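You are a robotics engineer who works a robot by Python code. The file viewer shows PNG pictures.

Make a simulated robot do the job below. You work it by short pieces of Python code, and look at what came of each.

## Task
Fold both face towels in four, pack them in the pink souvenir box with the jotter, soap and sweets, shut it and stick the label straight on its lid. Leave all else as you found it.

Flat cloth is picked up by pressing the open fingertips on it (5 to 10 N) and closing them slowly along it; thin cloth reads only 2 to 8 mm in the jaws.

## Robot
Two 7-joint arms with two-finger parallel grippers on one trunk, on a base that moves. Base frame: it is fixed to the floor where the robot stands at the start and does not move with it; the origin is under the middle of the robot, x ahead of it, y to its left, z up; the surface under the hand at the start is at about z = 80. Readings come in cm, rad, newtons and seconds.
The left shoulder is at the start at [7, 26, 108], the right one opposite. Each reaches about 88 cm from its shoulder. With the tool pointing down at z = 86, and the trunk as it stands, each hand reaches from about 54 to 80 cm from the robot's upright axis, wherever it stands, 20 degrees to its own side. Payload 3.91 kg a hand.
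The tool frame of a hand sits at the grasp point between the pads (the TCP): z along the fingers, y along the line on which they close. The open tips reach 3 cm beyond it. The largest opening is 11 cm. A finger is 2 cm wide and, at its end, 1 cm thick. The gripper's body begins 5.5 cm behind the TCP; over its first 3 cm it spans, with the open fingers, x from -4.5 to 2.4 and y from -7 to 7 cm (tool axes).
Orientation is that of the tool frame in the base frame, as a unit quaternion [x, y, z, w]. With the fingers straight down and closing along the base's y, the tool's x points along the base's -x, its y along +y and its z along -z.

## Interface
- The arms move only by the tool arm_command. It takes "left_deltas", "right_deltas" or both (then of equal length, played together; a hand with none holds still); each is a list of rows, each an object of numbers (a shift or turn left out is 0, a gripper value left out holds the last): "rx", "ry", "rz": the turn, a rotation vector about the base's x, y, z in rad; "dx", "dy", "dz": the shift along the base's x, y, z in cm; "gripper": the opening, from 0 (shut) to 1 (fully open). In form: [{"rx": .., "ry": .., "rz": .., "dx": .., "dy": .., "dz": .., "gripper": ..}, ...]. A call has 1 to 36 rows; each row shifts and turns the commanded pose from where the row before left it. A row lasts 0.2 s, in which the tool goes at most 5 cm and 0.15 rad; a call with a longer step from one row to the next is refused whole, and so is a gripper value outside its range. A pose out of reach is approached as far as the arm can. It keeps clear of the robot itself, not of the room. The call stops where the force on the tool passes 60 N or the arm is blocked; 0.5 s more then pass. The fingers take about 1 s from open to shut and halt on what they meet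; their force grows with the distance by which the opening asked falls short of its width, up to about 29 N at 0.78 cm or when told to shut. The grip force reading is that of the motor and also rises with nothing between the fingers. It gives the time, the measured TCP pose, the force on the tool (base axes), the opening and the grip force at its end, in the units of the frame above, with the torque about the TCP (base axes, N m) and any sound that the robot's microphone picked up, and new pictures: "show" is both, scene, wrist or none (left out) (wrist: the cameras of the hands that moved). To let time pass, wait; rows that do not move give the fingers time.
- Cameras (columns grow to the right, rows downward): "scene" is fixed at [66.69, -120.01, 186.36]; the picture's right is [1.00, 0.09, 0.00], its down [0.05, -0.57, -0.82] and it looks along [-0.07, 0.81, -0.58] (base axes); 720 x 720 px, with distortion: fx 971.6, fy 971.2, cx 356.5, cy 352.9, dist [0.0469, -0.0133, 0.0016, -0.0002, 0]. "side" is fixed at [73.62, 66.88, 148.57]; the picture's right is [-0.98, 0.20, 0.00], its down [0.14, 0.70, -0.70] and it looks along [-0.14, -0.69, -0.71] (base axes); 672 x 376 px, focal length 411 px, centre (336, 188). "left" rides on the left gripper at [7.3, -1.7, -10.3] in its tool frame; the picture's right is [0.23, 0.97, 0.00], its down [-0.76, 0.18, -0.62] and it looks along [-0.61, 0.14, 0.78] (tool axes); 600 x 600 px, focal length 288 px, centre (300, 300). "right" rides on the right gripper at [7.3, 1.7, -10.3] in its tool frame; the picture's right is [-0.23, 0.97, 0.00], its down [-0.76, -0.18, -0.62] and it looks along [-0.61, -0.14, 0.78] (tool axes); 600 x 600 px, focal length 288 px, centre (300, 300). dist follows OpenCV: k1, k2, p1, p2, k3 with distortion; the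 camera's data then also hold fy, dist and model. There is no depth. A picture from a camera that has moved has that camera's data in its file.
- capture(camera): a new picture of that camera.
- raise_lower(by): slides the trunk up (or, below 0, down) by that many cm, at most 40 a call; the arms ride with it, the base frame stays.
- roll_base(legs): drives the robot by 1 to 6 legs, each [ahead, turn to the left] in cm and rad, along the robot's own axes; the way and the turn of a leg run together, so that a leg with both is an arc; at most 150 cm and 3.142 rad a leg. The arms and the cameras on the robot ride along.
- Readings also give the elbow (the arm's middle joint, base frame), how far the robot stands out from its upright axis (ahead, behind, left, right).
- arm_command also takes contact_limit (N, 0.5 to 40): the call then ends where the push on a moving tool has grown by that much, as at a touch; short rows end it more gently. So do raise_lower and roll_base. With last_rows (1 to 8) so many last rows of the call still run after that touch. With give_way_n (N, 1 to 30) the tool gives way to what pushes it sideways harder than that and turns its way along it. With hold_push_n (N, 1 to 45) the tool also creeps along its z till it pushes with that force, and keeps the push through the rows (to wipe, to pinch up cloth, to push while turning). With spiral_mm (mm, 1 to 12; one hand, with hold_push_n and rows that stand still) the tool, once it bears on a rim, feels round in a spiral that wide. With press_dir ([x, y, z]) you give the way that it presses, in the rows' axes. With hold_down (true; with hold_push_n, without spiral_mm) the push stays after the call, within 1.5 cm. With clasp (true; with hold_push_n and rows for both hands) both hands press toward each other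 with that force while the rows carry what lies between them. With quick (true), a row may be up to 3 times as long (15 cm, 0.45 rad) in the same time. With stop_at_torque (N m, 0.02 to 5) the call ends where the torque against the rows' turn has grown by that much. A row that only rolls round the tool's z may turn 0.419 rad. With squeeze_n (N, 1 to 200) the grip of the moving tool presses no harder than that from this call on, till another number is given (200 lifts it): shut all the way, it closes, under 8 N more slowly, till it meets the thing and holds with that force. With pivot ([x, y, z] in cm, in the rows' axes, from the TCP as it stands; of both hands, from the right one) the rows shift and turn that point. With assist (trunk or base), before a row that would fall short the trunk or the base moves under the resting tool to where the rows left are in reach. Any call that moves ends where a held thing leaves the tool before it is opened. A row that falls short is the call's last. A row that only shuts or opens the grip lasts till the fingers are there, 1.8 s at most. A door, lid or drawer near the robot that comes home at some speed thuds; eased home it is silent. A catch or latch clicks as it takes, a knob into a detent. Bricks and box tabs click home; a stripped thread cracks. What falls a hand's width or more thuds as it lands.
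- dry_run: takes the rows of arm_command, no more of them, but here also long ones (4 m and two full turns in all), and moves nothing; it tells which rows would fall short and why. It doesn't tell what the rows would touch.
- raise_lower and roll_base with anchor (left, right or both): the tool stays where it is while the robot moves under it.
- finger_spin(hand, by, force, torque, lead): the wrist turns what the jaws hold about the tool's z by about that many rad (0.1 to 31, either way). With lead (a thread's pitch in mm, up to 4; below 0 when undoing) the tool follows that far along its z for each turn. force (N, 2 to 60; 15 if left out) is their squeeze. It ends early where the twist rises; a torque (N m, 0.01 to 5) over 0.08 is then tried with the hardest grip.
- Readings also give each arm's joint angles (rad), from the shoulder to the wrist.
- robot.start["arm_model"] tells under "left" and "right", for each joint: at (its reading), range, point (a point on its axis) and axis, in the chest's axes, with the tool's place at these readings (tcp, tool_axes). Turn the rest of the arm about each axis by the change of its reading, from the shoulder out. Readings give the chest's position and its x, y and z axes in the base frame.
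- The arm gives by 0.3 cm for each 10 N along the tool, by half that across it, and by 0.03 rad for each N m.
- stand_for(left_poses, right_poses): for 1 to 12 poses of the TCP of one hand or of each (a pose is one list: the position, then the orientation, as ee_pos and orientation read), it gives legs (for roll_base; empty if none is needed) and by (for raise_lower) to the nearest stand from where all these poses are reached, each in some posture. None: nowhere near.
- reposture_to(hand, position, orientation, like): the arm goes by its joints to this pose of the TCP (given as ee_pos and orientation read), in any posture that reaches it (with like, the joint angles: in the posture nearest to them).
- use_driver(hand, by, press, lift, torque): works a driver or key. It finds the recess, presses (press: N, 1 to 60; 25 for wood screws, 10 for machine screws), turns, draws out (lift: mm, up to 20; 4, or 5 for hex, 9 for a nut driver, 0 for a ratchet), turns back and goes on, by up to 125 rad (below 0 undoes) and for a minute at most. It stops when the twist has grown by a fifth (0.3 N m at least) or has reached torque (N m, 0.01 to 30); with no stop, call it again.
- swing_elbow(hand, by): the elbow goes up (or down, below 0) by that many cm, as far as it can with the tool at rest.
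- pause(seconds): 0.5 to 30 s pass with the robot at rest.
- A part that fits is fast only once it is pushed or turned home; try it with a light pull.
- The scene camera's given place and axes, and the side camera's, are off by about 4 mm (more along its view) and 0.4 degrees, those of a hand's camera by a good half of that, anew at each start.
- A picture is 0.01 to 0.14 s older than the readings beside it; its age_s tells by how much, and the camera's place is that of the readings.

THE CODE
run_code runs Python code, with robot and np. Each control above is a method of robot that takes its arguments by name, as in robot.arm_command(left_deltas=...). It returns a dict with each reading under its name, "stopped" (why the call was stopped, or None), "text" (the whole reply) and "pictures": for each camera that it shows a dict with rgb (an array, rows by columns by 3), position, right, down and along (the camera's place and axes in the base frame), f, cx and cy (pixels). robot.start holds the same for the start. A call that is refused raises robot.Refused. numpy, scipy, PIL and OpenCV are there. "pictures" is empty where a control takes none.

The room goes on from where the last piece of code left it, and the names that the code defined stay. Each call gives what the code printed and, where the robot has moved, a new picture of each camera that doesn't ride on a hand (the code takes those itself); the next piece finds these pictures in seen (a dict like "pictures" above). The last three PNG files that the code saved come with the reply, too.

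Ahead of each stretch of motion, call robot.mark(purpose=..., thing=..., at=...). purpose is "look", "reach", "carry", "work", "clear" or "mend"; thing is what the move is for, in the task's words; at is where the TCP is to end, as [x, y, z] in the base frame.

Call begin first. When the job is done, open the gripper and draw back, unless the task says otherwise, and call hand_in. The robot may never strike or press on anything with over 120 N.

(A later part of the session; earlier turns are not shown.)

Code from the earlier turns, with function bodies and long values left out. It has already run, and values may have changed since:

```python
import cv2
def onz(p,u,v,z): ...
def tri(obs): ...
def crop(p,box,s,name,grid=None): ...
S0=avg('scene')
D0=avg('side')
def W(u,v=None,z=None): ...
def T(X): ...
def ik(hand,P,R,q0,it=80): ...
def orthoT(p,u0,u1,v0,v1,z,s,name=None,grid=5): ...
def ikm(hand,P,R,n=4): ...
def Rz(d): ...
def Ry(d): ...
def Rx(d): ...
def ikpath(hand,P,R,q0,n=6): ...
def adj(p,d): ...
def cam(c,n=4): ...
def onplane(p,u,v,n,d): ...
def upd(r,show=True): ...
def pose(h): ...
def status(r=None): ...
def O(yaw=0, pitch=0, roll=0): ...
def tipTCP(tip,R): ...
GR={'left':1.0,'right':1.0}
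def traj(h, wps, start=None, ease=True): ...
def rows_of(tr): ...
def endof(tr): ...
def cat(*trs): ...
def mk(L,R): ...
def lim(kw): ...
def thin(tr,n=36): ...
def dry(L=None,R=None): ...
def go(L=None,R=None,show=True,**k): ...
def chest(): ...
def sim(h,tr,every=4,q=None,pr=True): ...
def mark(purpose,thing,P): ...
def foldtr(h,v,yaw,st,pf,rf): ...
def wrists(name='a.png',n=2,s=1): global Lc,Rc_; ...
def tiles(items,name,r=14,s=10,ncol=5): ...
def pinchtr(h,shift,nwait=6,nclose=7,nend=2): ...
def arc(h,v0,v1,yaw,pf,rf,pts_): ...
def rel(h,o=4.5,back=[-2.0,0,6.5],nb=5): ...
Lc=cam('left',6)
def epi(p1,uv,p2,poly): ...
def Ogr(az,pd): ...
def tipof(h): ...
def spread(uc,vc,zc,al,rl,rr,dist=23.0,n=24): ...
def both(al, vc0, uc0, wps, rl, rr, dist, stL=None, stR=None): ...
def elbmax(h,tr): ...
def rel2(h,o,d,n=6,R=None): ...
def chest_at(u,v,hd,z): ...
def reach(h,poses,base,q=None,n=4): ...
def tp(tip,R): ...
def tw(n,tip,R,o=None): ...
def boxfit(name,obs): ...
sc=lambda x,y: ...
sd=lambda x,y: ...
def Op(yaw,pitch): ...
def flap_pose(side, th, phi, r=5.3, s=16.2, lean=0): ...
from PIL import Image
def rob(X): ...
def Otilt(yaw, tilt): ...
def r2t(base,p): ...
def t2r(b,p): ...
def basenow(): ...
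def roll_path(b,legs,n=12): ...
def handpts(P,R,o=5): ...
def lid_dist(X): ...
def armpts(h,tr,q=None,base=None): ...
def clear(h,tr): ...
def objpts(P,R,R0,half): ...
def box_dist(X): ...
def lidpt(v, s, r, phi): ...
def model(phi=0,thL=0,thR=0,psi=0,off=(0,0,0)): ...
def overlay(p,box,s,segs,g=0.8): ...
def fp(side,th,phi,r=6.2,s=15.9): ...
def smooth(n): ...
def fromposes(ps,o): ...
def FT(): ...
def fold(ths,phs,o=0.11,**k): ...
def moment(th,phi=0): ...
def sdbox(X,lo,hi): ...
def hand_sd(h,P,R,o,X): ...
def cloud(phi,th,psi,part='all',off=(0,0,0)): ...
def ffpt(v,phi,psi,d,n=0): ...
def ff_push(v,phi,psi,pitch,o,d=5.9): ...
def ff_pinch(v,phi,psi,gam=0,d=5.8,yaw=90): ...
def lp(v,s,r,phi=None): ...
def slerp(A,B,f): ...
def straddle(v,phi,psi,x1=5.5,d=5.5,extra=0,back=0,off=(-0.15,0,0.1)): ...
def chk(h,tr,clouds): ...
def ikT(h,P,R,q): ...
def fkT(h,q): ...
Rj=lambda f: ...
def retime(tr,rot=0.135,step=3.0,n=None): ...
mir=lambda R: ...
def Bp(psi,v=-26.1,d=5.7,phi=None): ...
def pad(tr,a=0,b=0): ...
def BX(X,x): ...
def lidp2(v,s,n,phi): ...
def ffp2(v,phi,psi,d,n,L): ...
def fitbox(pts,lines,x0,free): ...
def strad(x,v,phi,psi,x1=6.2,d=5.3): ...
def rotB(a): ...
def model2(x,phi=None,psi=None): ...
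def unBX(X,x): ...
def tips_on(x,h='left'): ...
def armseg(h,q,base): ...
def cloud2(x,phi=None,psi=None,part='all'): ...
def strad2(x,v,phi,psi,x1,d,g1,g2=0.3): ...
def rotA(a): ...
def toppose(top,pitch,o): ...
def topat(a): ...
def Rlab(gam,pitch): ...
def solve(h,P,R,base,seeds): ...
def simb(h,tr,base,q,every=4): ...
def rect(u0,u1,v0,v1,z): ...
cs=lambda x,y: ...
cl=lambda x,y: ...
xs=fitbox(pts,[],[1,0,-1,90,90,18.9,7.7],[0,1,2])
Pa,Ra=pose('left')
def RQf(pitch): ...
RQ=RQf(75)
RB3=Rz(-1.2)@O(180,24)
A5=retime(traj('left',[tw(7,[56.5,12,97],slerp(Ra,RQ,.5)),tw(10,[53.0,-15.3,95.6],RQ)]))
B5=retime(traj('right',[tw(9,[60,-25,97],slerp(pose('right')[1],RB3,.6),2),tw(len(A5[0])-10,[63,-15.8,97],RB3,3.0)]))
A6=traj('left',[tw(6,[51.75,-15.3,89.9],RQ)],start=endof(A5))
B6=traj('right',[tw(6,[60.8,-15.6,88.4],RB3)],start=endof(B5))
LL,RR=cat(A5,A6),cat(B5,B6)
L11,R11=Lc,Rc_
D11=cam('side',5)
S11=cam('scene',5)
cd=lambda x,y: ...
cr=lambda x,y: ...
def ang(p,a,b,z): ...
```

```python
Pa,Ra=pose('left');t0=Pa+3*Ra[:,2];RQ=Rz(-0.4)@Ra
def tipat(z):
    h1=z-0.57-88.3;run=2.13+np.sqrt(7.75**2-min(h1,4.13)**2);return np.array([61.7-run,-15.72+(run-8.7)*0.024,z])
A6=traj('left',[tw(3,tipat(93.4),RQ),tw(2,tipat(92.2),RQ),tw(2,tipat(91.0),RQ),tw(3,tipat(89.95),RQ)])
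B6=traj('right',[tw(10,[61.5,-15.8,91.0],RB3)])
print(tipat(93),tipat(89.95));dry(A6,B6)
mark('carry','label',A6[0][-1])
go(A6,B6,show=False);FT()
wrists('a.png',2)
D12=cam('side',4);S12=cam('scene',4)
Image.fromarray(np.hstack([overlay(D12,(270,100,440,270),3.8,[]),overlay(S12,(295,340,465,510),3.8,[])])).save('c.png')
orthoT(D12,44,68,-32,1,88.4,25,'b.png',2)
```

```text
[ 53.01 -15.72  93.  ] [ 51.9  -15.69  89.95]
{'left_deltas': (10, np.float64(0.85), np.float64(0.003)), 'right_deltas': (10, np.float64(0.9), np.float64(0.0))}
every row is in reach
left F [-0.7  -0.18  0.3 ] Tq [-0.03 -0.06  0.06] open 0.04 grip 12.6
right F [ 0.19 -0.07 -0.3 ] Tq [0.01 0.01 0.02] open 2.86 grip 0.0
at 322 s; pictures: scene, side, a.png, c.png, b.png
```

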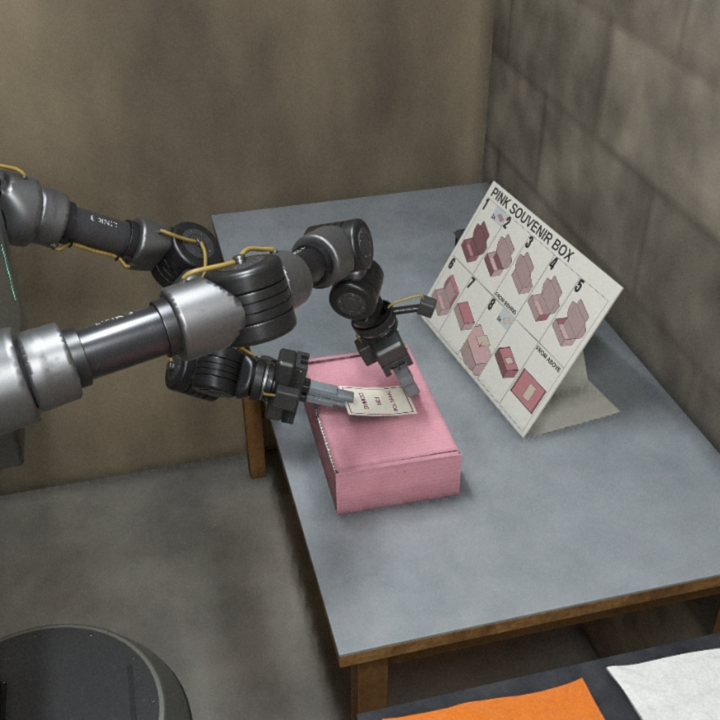

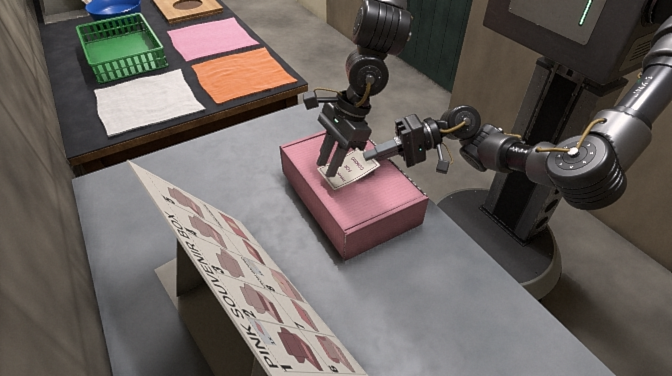

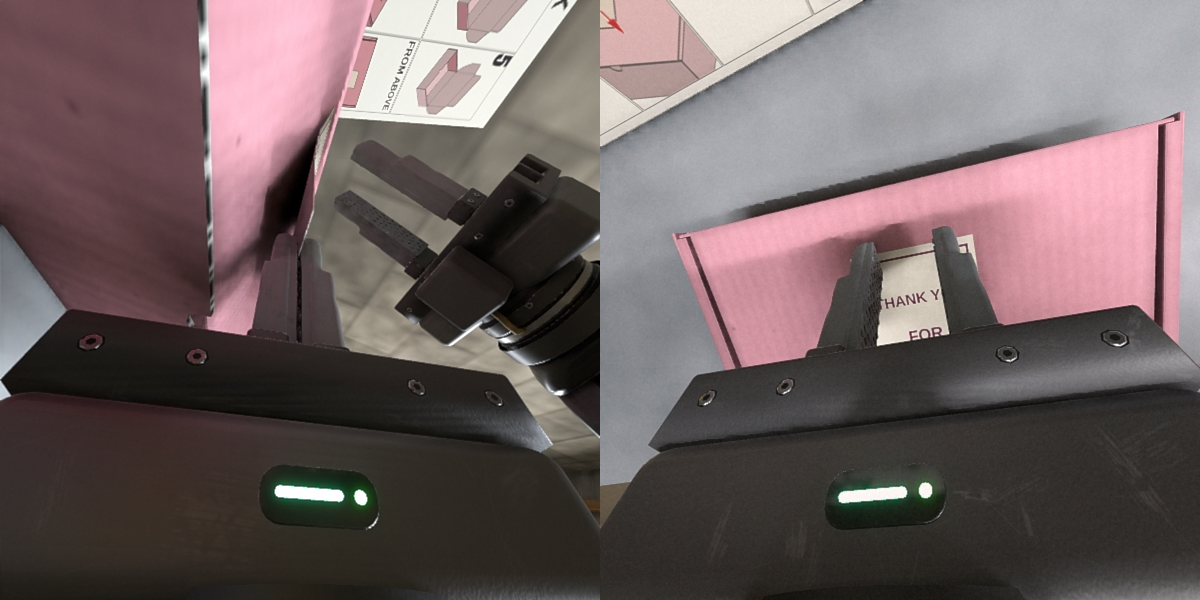

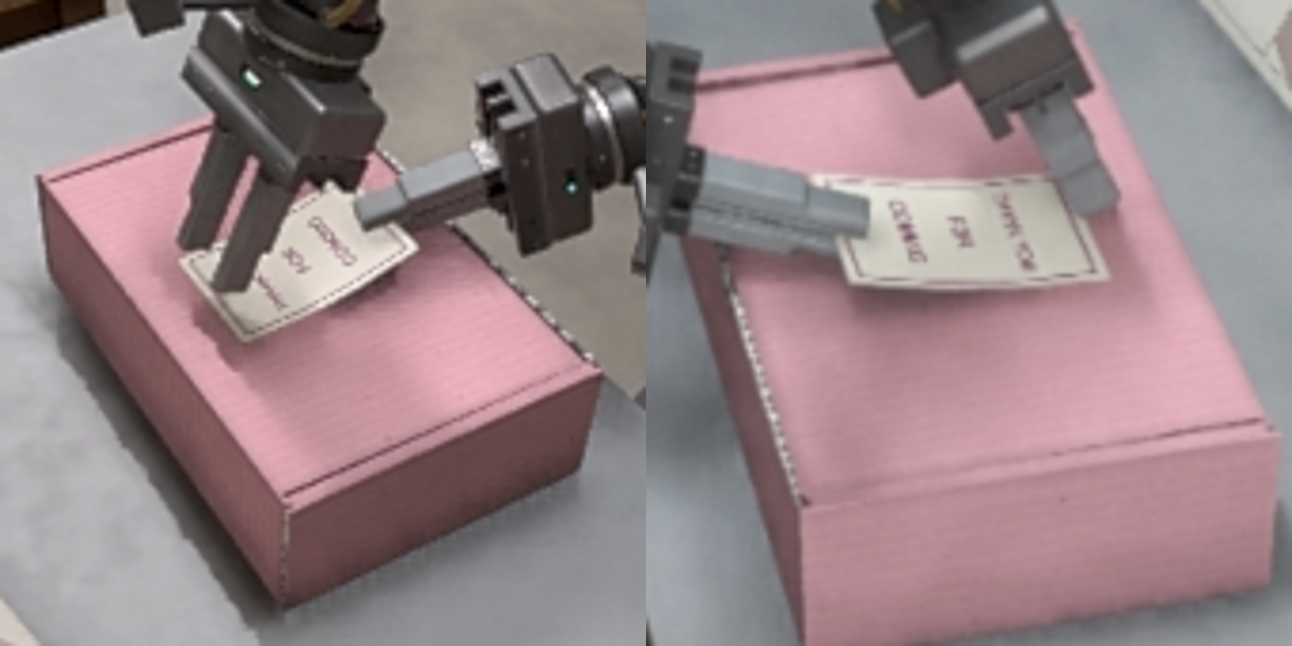

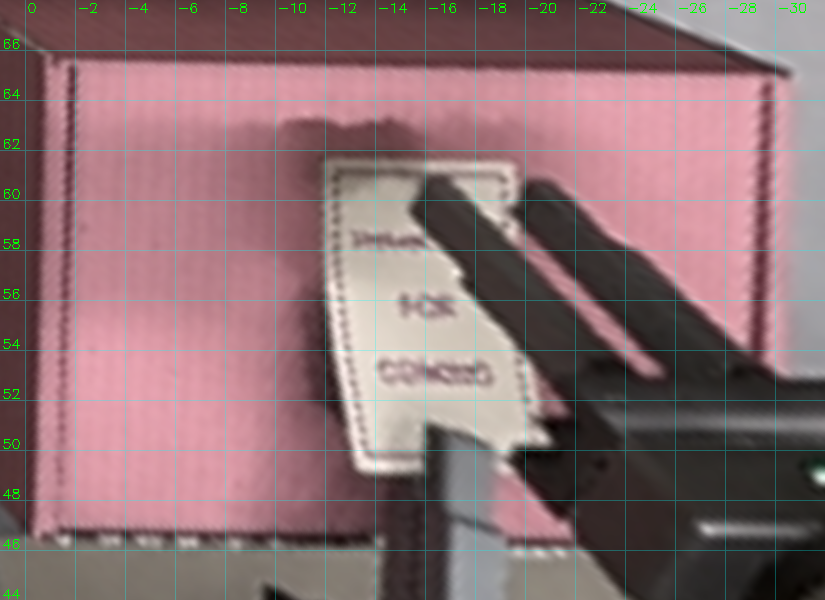

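```python
Bq=traj('right',[tw(3,[61.2,-15.8,89.4],RB3),tw(6,[61.2,-15.8,88.0],RB3)],ease=False)
mark('work','label',tipTCP([61.2,-15.8,88.6],RB3))
go(None,Bq,contact_limit=8);FT()
Pb,Rb_=pose('right');print(Pb+3*Rb_[:,2])
wrists('a.png',2)
```

```text
t 324.2 stopped: stopped in row 8 (right hand): the force on the tool changed by as much as was asked; the commanded pose now lies on the row's line, as far along as the tool got
  > right joints allow a turn about the tool's z of: [6.283, -2.967]
  > stopped in row 8 (right hand): the force on the tool changed by as much as was asked; the commanded pose now lies on the row's line, as far along as the tool got
left [ 49.1  -14.88  90.74] z [ 0.93 -0.27 -0.25] x [ 0.26  0.96 -0.07] F [-0.6  -0.21  0.4 ] open 0.04 grip 12.6 elbow [ 29.61  17.07 101.5 ] q [ 1.08  0.24 -2.    1.78  1.14 -1.12 -0.77]
right [ 59.94 -15.73  91.66] z [ 0.41 -0.01 -0.91] x [ 0.91 -0.03  0.41] F [-0.19 -0.25  0.5 ] open 2.86 grip 0.2 elbow [ 34.67 -33.23 121.2 ] q [ 1.63 -0.14 -1.93  0.89 -1.12 -0.1  -0.46]
base [ -9.77 -15.87] 0.6 chest z 120.12 out [74.0, 28.0, 39.0, 32.0]
left F [-0.6  -0.21  0.4 ] Tq [ 0.02 -0.04  0.04] open 0.04 grip 12.6
right F [-0.19 -0.25  0.5 ] Tq [-0.   -0.03  0.03] open 2.86 grip 0.2
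[ 61.18 -15.76  88.93]
at 324 s; pictures: scene, side, a.png
```

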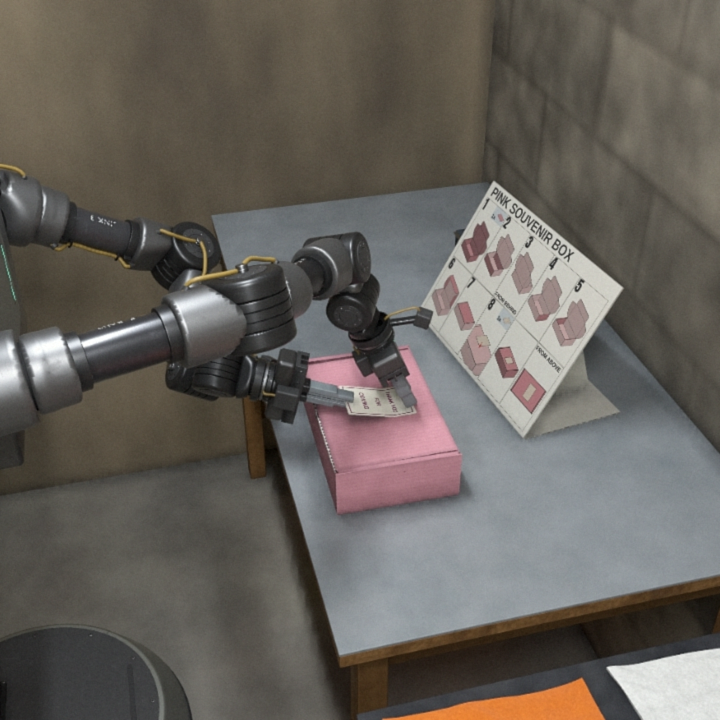

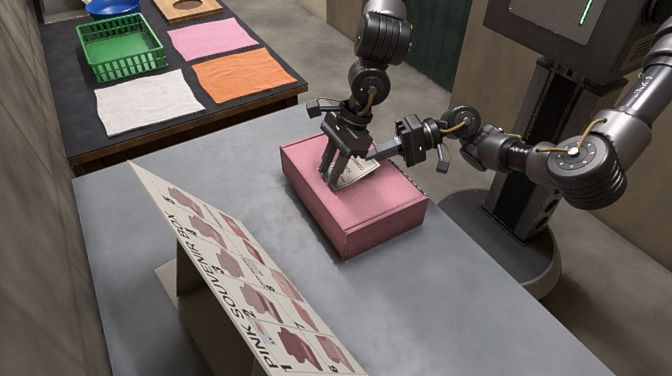

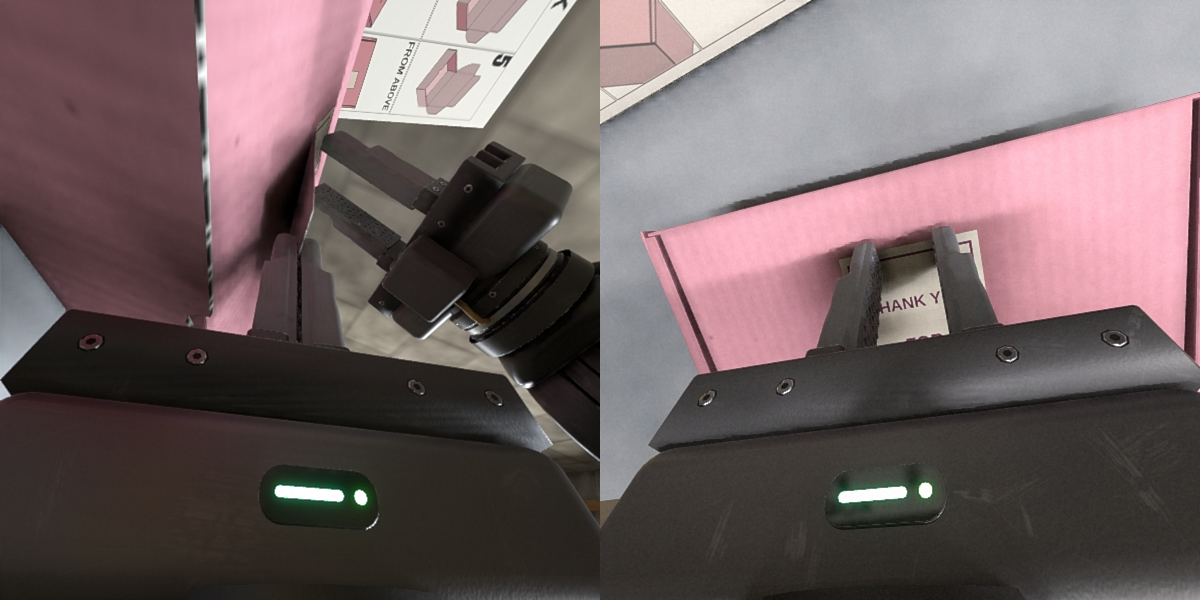

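```python
mark('work','label',pose('right')[0])
r=robot.arm_command(right_deltas=[{}]*3,hold_push_n=9,press_dir=[0,0,-1],hold_down=True);upd(r);FT()
Pa,Ra=pose('left')
mark('clear','label',Pa+[-4.5,1,1])
r=robot.arm_command(left_deltas=[{'dz':0.15,'gripper':1.25/11},{}]);GR['left']=1.25/11;upd(r,False);FT()
L=traj('left',[(5,Pa+[-3.6,0.3,0.6],Ra,None)])
go(L);FT()
wrists('a.png',2)
D12=cam('side',4);S12=cam('scene',4)
Image.fromarray(np.hstack([overlay(D12,(270,100,440,270),3.8,[]),overlay(S12,(295,340,465,510),3.8,[])])).save('c.png')
```

```text
t 324.9 stopped: None
  > right joints allow a turn about the tool's z of: [6.283, -2.967]
left [ 49.11 -14.88  90.77] z [ 0.93 -0.27 -0.25] x [ 0.26  0.96 -0.07] F [ 1.54 -0.43 -0.2 ] open 0.04 grip 12.8 elbow [ 29.61  17.07 101.5 ] q [ 1.08  0.24 -2.    1.78  1.14 -1.12 -0.77]
right [ 59.92 -15.73  91.65] z [ 0.42 -0.01 -0.91] x [ 0.91 -0.03  0.42] F [-0.75 -1.22 10.7 ] open 2.86 grip 0.1 elbow [ 34.67 -33.23 121.1 ] q [ 1.63 -0.14 -1.93  0.89 -1.12 -0.11 -0.46]
base [ -9.77 -15.87] 0.6 chest z 120.14 out [74.0, 28.0, 39.0, 32.0]
left F [ 1.54 -0.43 -0.2 ] Tq [ 0.04 -0.03  0.07] open 0.04 grip 12.8
right F [-0.75 -1.22 10.7 ] Tq [ 0.01 -0.06  0.03] open 2.86 grip 0.1
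left F [-0.73 -0.27  0.3 ] Tq [-0.04 -0.06  0.07] open 1.24 grip 0.0
right F [ 0.14 -1.11 10.  ] Tq [-0.03 -0.05  0.04] open 2.86 grip 0.0
t 328.0 stopped: None
  > left joints allow a turn about the tool's z of: [1.745, -4.712]
left [ 45.46 -14.57  91.35] z [ 0.93 -0.27 -0.25] x [ 0.26  0.96 -0.07] F [-0.42 -0.28  0.1 ] open 1.24 grip 0.1 elbow [27.35 16.06 97.7 ] q [ 0.96  0.22 -1.93  1.88  1.44 -1.08 -1.18]
right [ 59.92 -15.73  91.65] z [ 0.42 -0.01 -0.91] x [ 0.91 -0.03  0.42] F [-0.3  -1.17  9.4 ] open 2.86 grip 0.0 elbow [ 34.67 -33.23 121.1 ] q [ 1.62 -0.14 -1.93  0.89 -1.12 -0.11 -0.46]
base [ -9.77 -15.87] 0.6 chest z 120.17 out [74.0, 28.0, 38.0, 32.0]
left F [-0.42 -0.28  0.1 ] Tq [-0.05 -0.08  0.05] open 1.24 grip 0.1
right F [-0.3  -1.17  9.4 ] Tq [-0.   -0.06  0.06] open 2.86 grip 0.0
at 328 s; pictures: scene, side, a.png, c.png
```

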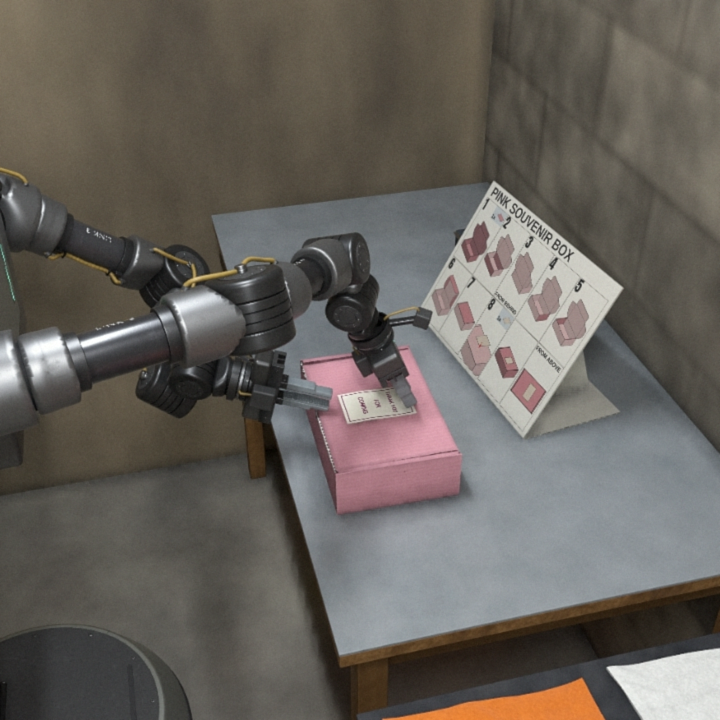

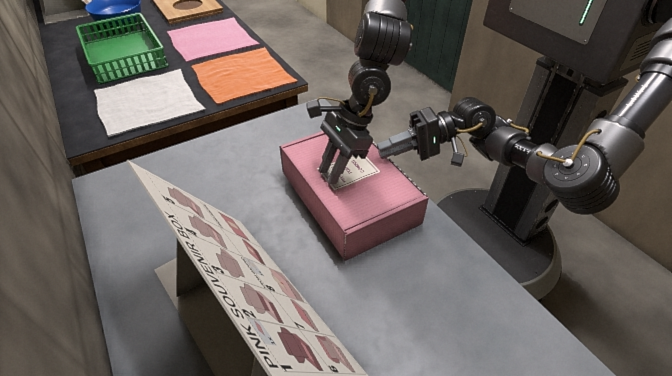

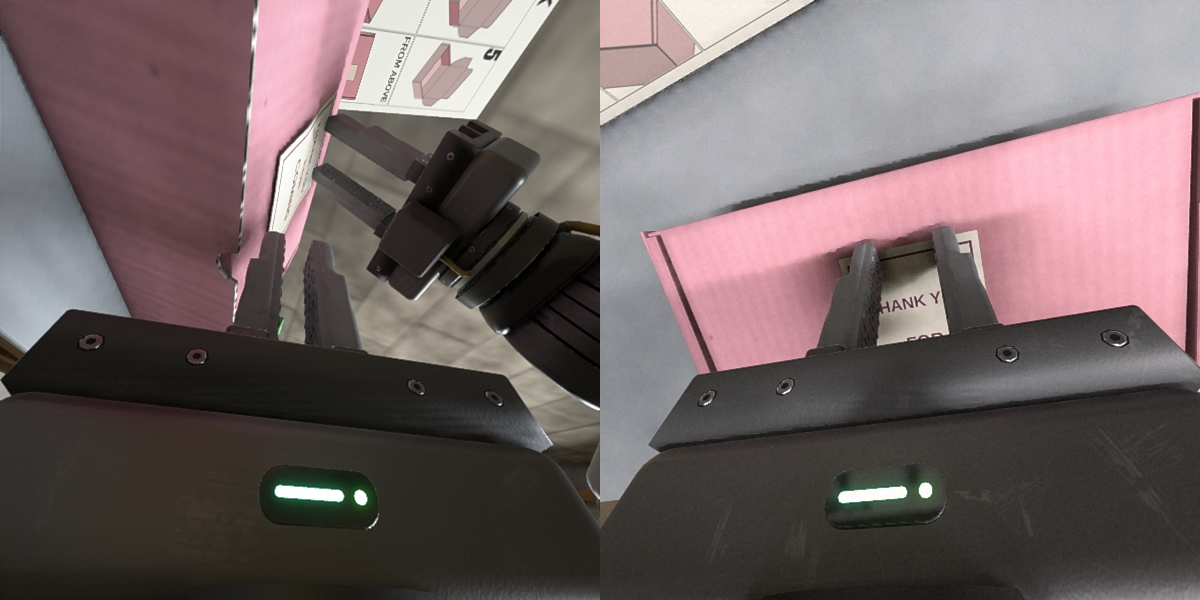

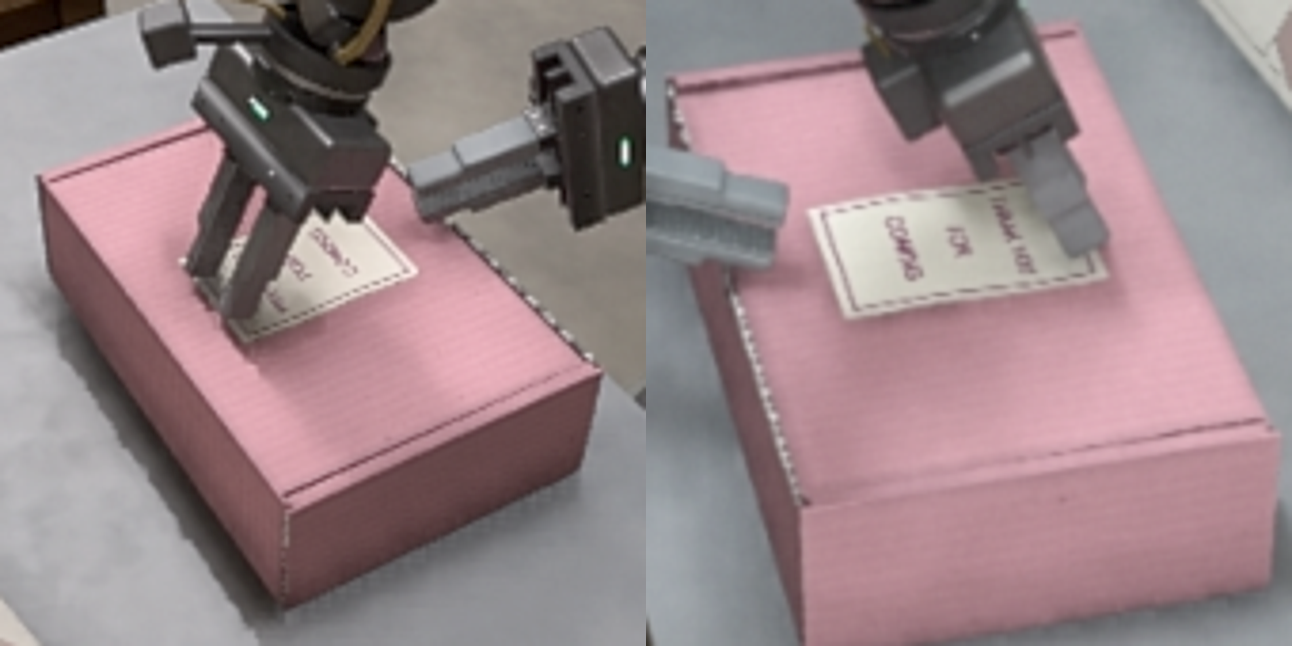

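```python
Pa,Ra=pose('left');Pb,Rb_=pose('right')
L=traj('left',[(3,Pa+[.3,4.5,2.8],Ra,1.6),(8,[46,14,99],Ra,9)])
Rr=traj('right',[(3,Pb+[0,0,.3],None,None),(2,Pb+[-.8,0,1.5],None,None),(3,Pb+[-4.0,.08,1.5],None,None),(3,Pb+[-4.6,.11,.35],None,None)])
sim('left',L,11);dry(L,Rr)
chk('left',L,lambda i:cloud2(xs,90,90))
mark('work','label',Pb+[-4.6,.1,0])
go(L,Rr,show=False);FT()
r=robot.arm_command(right_deltas=[{}]*4,hold_push_n=9,press_dir=[0,0,-1]);upd(r);FT()
Pb,Rb_=pose('right');print('tip',Pb+3*Rb_[:,2])
```

```text
0 [ 45.46 -14.57  91.35] e0.000 [ 0.96  0.22 -1.92  1.88  1.44 -1.08 -1.18] elb [27.19 16.13 97.75] j5 [23.43 -5.89 90.75]
11 [46. 14. 99.] e0.001 [ 1.43  1.11 -2.17  2.23  0.65 -0.74 -0.34] elb [ 15.5   43.3  115.82] j5 [ 23.83  25.44 103.18]
{'left_deltas': (11, np.float64(4.16), np.float64(0.0)), 'right_deltas': (11, np.float64(1.34), np.float64(0.0))}
every row is in reach
 fing [ 0.5  0.9  2.   3.   3.3  3.7  4.2  5.4  8.1 10.9 12.9 13.5]
 body [ 6.1  6.2  6.4  6.7  6.9  7.1  8.2  9.6 11.8 14.2 16.  16.7]
left F [-0.44 -0.06  0.  ] Tq [-0.07 -0.08  0.03] open 8.96 grip 0.1
right F [-0.   -0.32 -0.6 ] Tq [ 0.05 -0.03  0.05] open 2.86 grip 0.1
t 332.4 stopped: None
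  > right joints allow a turn about the tool's z of: [3.491, -3.142]
left [45.91 13.99 99.1 ] z [ 0.93 -0.27 -0.25] x [ 0.26  0.96 -0.07] F [-0.57 -0.12 -0.1 ] open 8.96 grip 0.2 elbow [ 12.97  43.99 112.3 ] q [ 1.15  1.16 -1.77  2.23  0.48 -0.73 -0.36]
right [ 55.32 -15.65  91.54] z [ 0.42 -0.01 -0.91] x [ 0.91 -0.03  0.42] F [ 0.36 -1.4   9.7 ] open 2.85 grip 0.1 elbow [ 35.19 -35.95 121.8 ] q [ 1.64 -0.06 -1.88  1.18 -1.19 -0.23 -0.28]
base [ -9.77 -15.87] 0.6 chest z 120.21 out [69.0, 28.0, 67.0, 32.0]
left F [-0.57 -0.12 -0.1 ] Tq [-0.07 -0.1   0.04] open 8.96 grip 0.2
right F [ 0.36 -1.4   9.7 ] Tq [-0.   -0.04  0.05] open 2.85 grip 0.1
tip [ 56.57 -15.69  88.81]
at 332 s; pictures: scene, side
```

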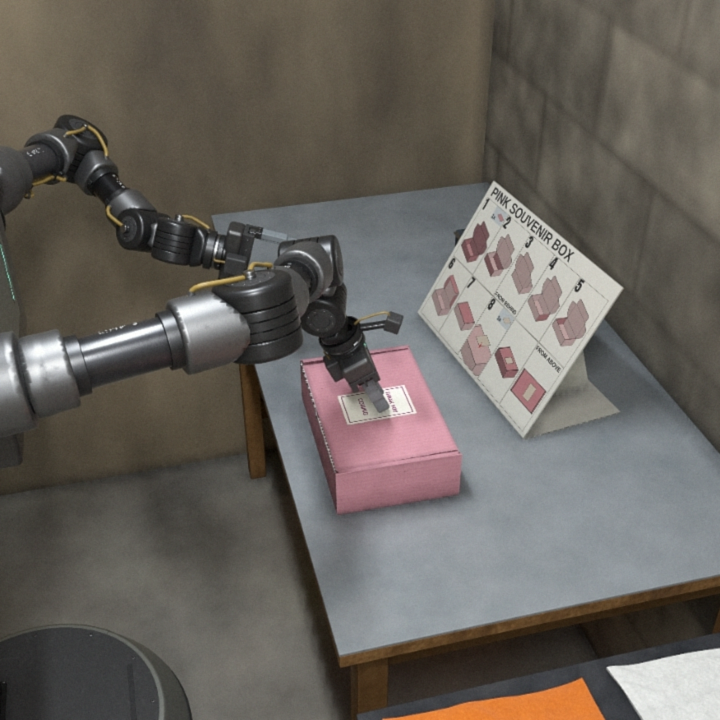

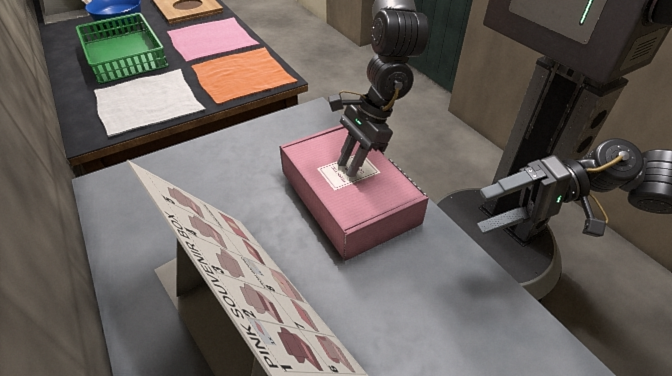

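```python
Pb,Rb_=pose('right')
Rr=traj('right',[(2,Pb+[-.5,0,1.4],None,None),(3,Pb+[-3.9,.08,1.4],None,None),(3,Pb+[-4.5,.11,.3],None,None)])
mark('work','label',Pb+[-4.5,.1,0])
go(None,Rr,show=False)
r=robot.arm_command(right_deltas=[{}]*4,hold_push_n=9,press_dir=[0,0,-1]);upd(r,False);FT()
Pb,Rb_=pose('right');print('tip',Pb+3*Rb_[:,2])
Rr=traj('right',[(3,Pb+[-.3,-.5,4],None,3.2),(8,[45,-30,104],None,9)])
t=robot.dry_run(**mk(None,Rr))['text'];print(t)
mark('clear','label',Rr[0][-1])
go(None,Rr)
wrists('a.png',3)
D13=cam('side',6);S13=cam('scene',6)
Image.fromarray(np.hstack([orthoT(D13,44,68,-32,1,88.3,20,None,0),orthoT(Rc_,44,68,-32,1,88.3,20,None,0)])).save('b.png')
Image.fromarray(np.hstack([overlay(D13,(270,100,440,270),3.8,[]),overlay(S13,(295,345,465,515),3.8,[])])).save('c.png')
```

```text
left F [-0.6  0.1  0.2] Tq [-0.05 -0.08  0.02] open 8.96 grip 0.0
right F [ 0.52 -0.93  8.6 ] Tq [ 0.01 -0.08  0.06] open 2.87 grip 0.1
tip [ 52.1  -15.56  88.7 ]
every row is in reach
t 338.0 stopped: None
  > right joints allow a turn about the tool's z of: [2.793, -3.142]
left [46.03 13.96 99.03] z [ 0.93 -0.27 -0.25] x [ 0.26  0.96 -0.07] F [-0.63  0.01  0.1 ] open 8.96 grip 0.0 elbow [ 12.97  43.99 112.3 ] q [ 1.15  1.16 -1.77  2.23  0.47 -0.73 -0.35]
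right [ 44.93 -30.03 103.51] z [ 0.42 -0.01 -0.91] x [ 0.91 -0.02  0.42] F [ 0.03  0.09 -0.4 ] open 8.96 grip 0.1 elbow [ 30.69 -51.22 136.4 ] q [ 2.06  0.34 -2.    2.02 -1.19 -0.11  0.11]
base [ -9.77 -15.87] 0.6 chest z 120.14 out [60.0, 28.0, 67.0, 43.0]
at 338 s; pictures: scene, side, a.png, b.png, c.png
```

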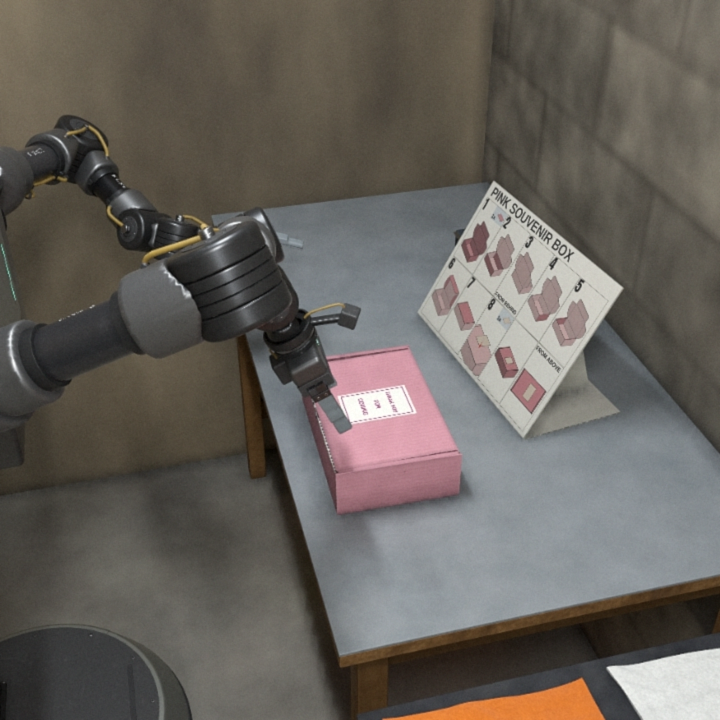

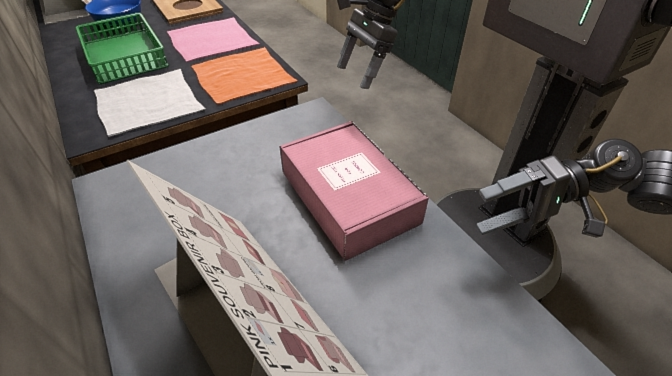

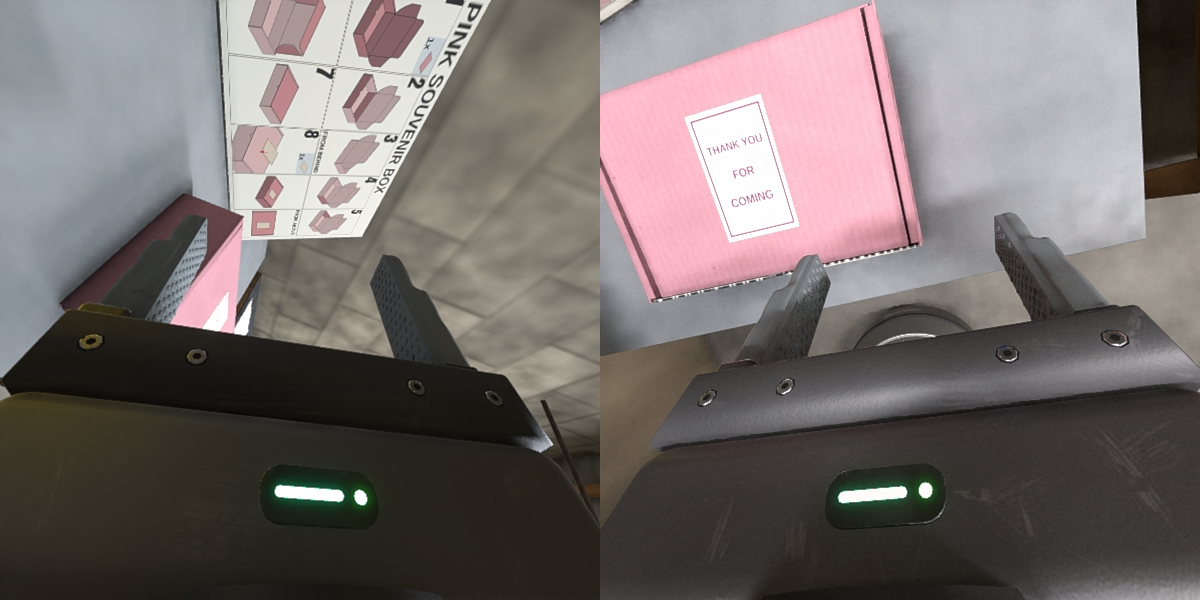

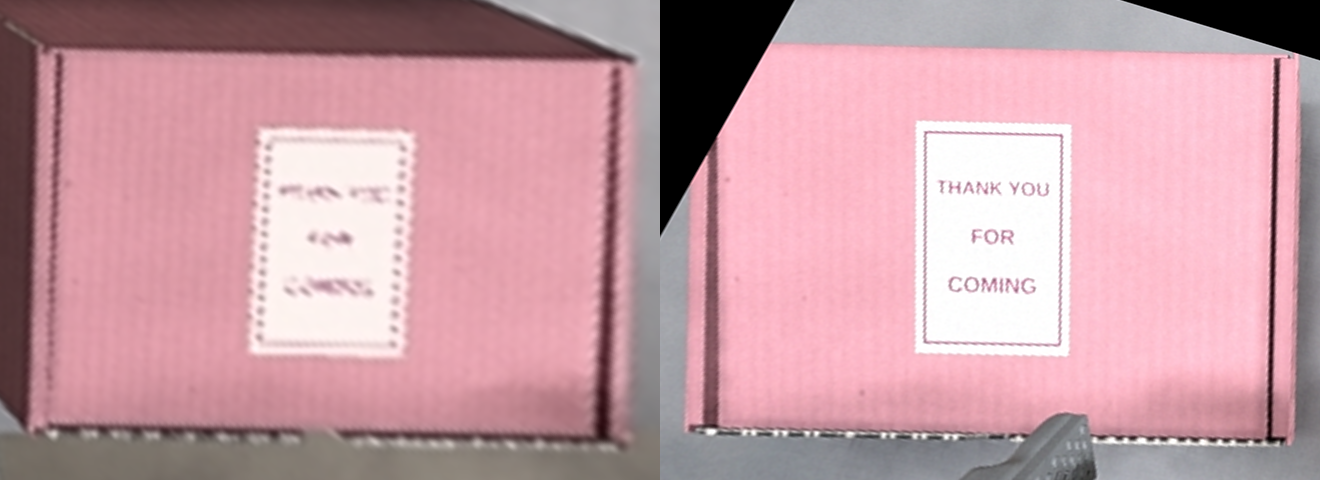

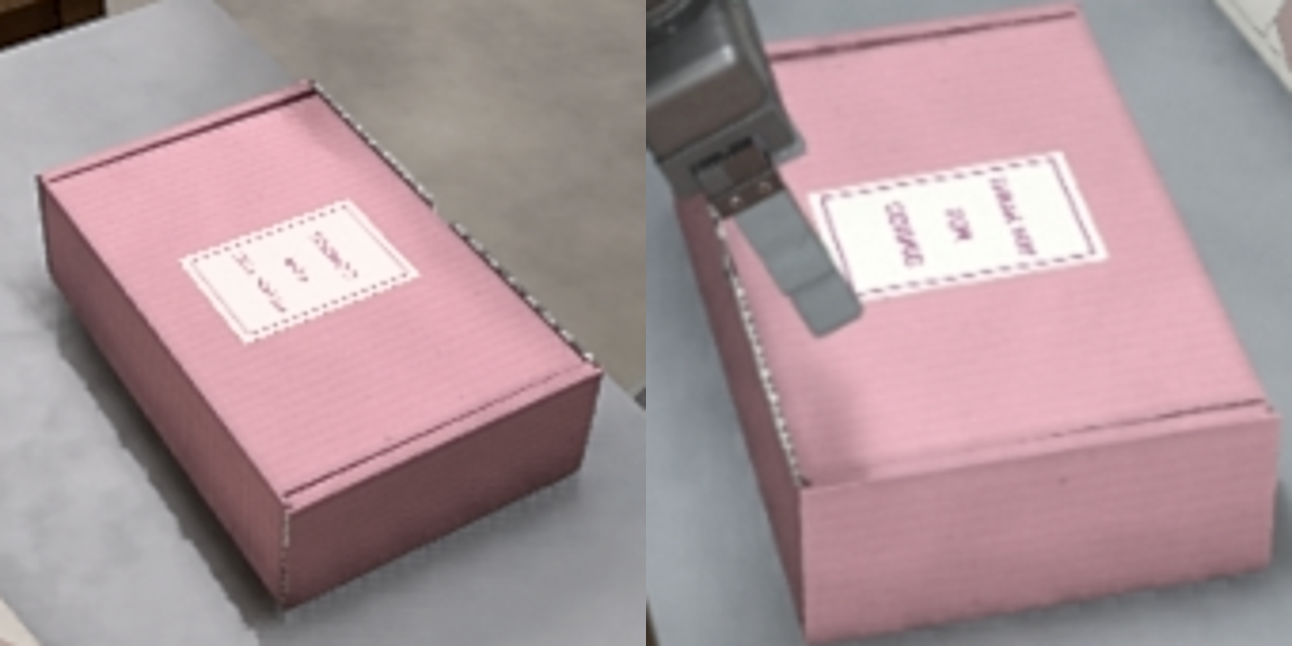

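```python
upd(robot.pause(seconds=5),False)
D14=cam('side',6);S14=cam('scene',6);R14=cam('right',3)
print('change over the pause, box area:',np.abs(D14['rgb'][110:270,270:440].astype(float)-D13['rgb'][110:270,270:440]).mean().round(2), np.percentile(np.abs(D14['rgb'][110:270,270:440].astype(float)-D13['rgb'][110:270,270:440]),99.9))
a=orthoT(R14,44,68,-32,1,88.2,40,None,0);m=(a.min(2)>205).astype(np.uint8);m=cv2.morphologyEx(m,cv2.MORPH_CLOSE,np.ones((15,15),np.uint8))
cn=max(cv2.findContours(m,cv2.RETR_EXTERNAL,cv2.CHAIN_APPROX_NONE)[0],key=cv2.contourArea);(cx,cy),(w,h),an=cv2.minAreaRect(cn)
print('label centre',68-cy/40,1-cx/40,'size',w/40,h/40,'angle',an)
Image.fromarray(np.hstack([S0['rgb'],S14['rgb']])).save('a.png');Image.fromarray(np.vstack([D0['rgb'],D14['rgb']])).save('b.png')
```

```text
change over the pause, box area: 0.55 3.0
label centre 56.12937927246094 -15.523828125000001 size 7.910793304443359 11.794591522216797 angle 0.5562521815299988
at 343 s; pictures: scene, side, a.png, b.png
```

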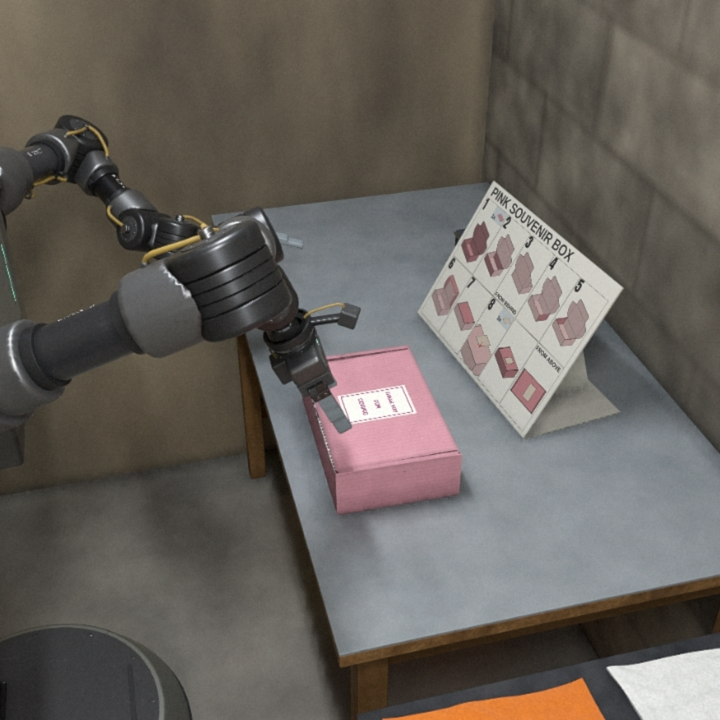

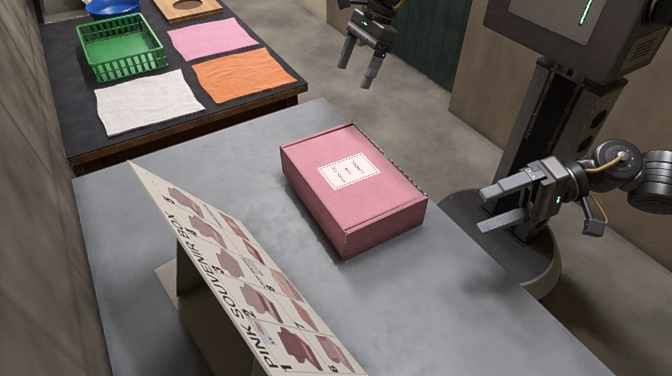

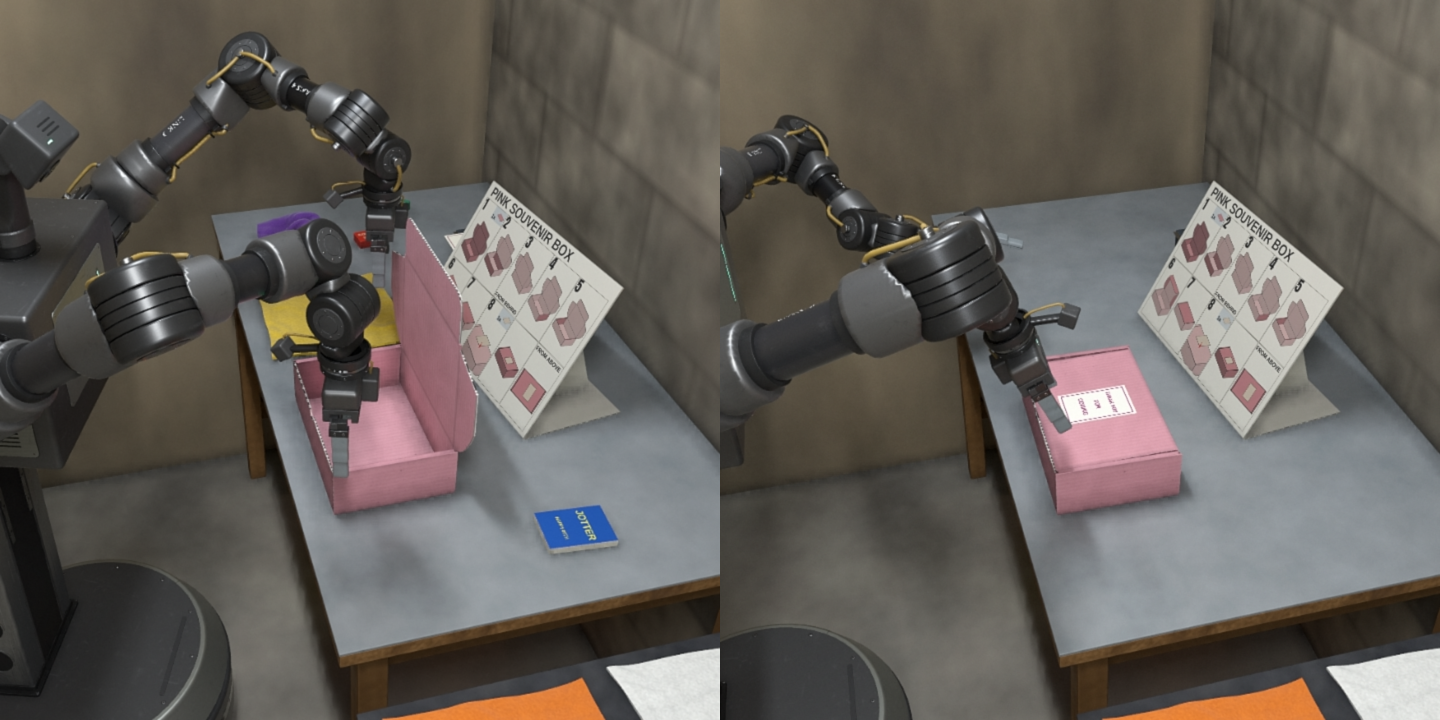

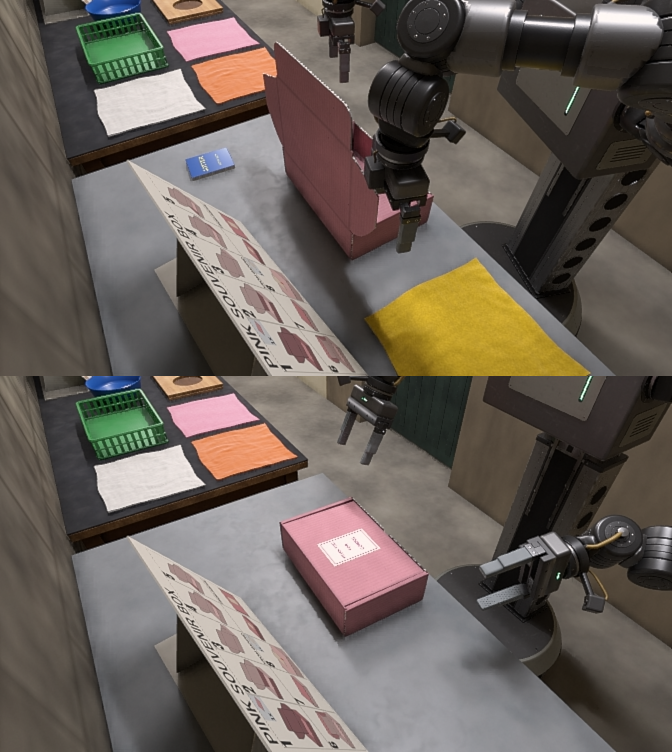

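Request:
hand_in()

```text
Handed in.
```

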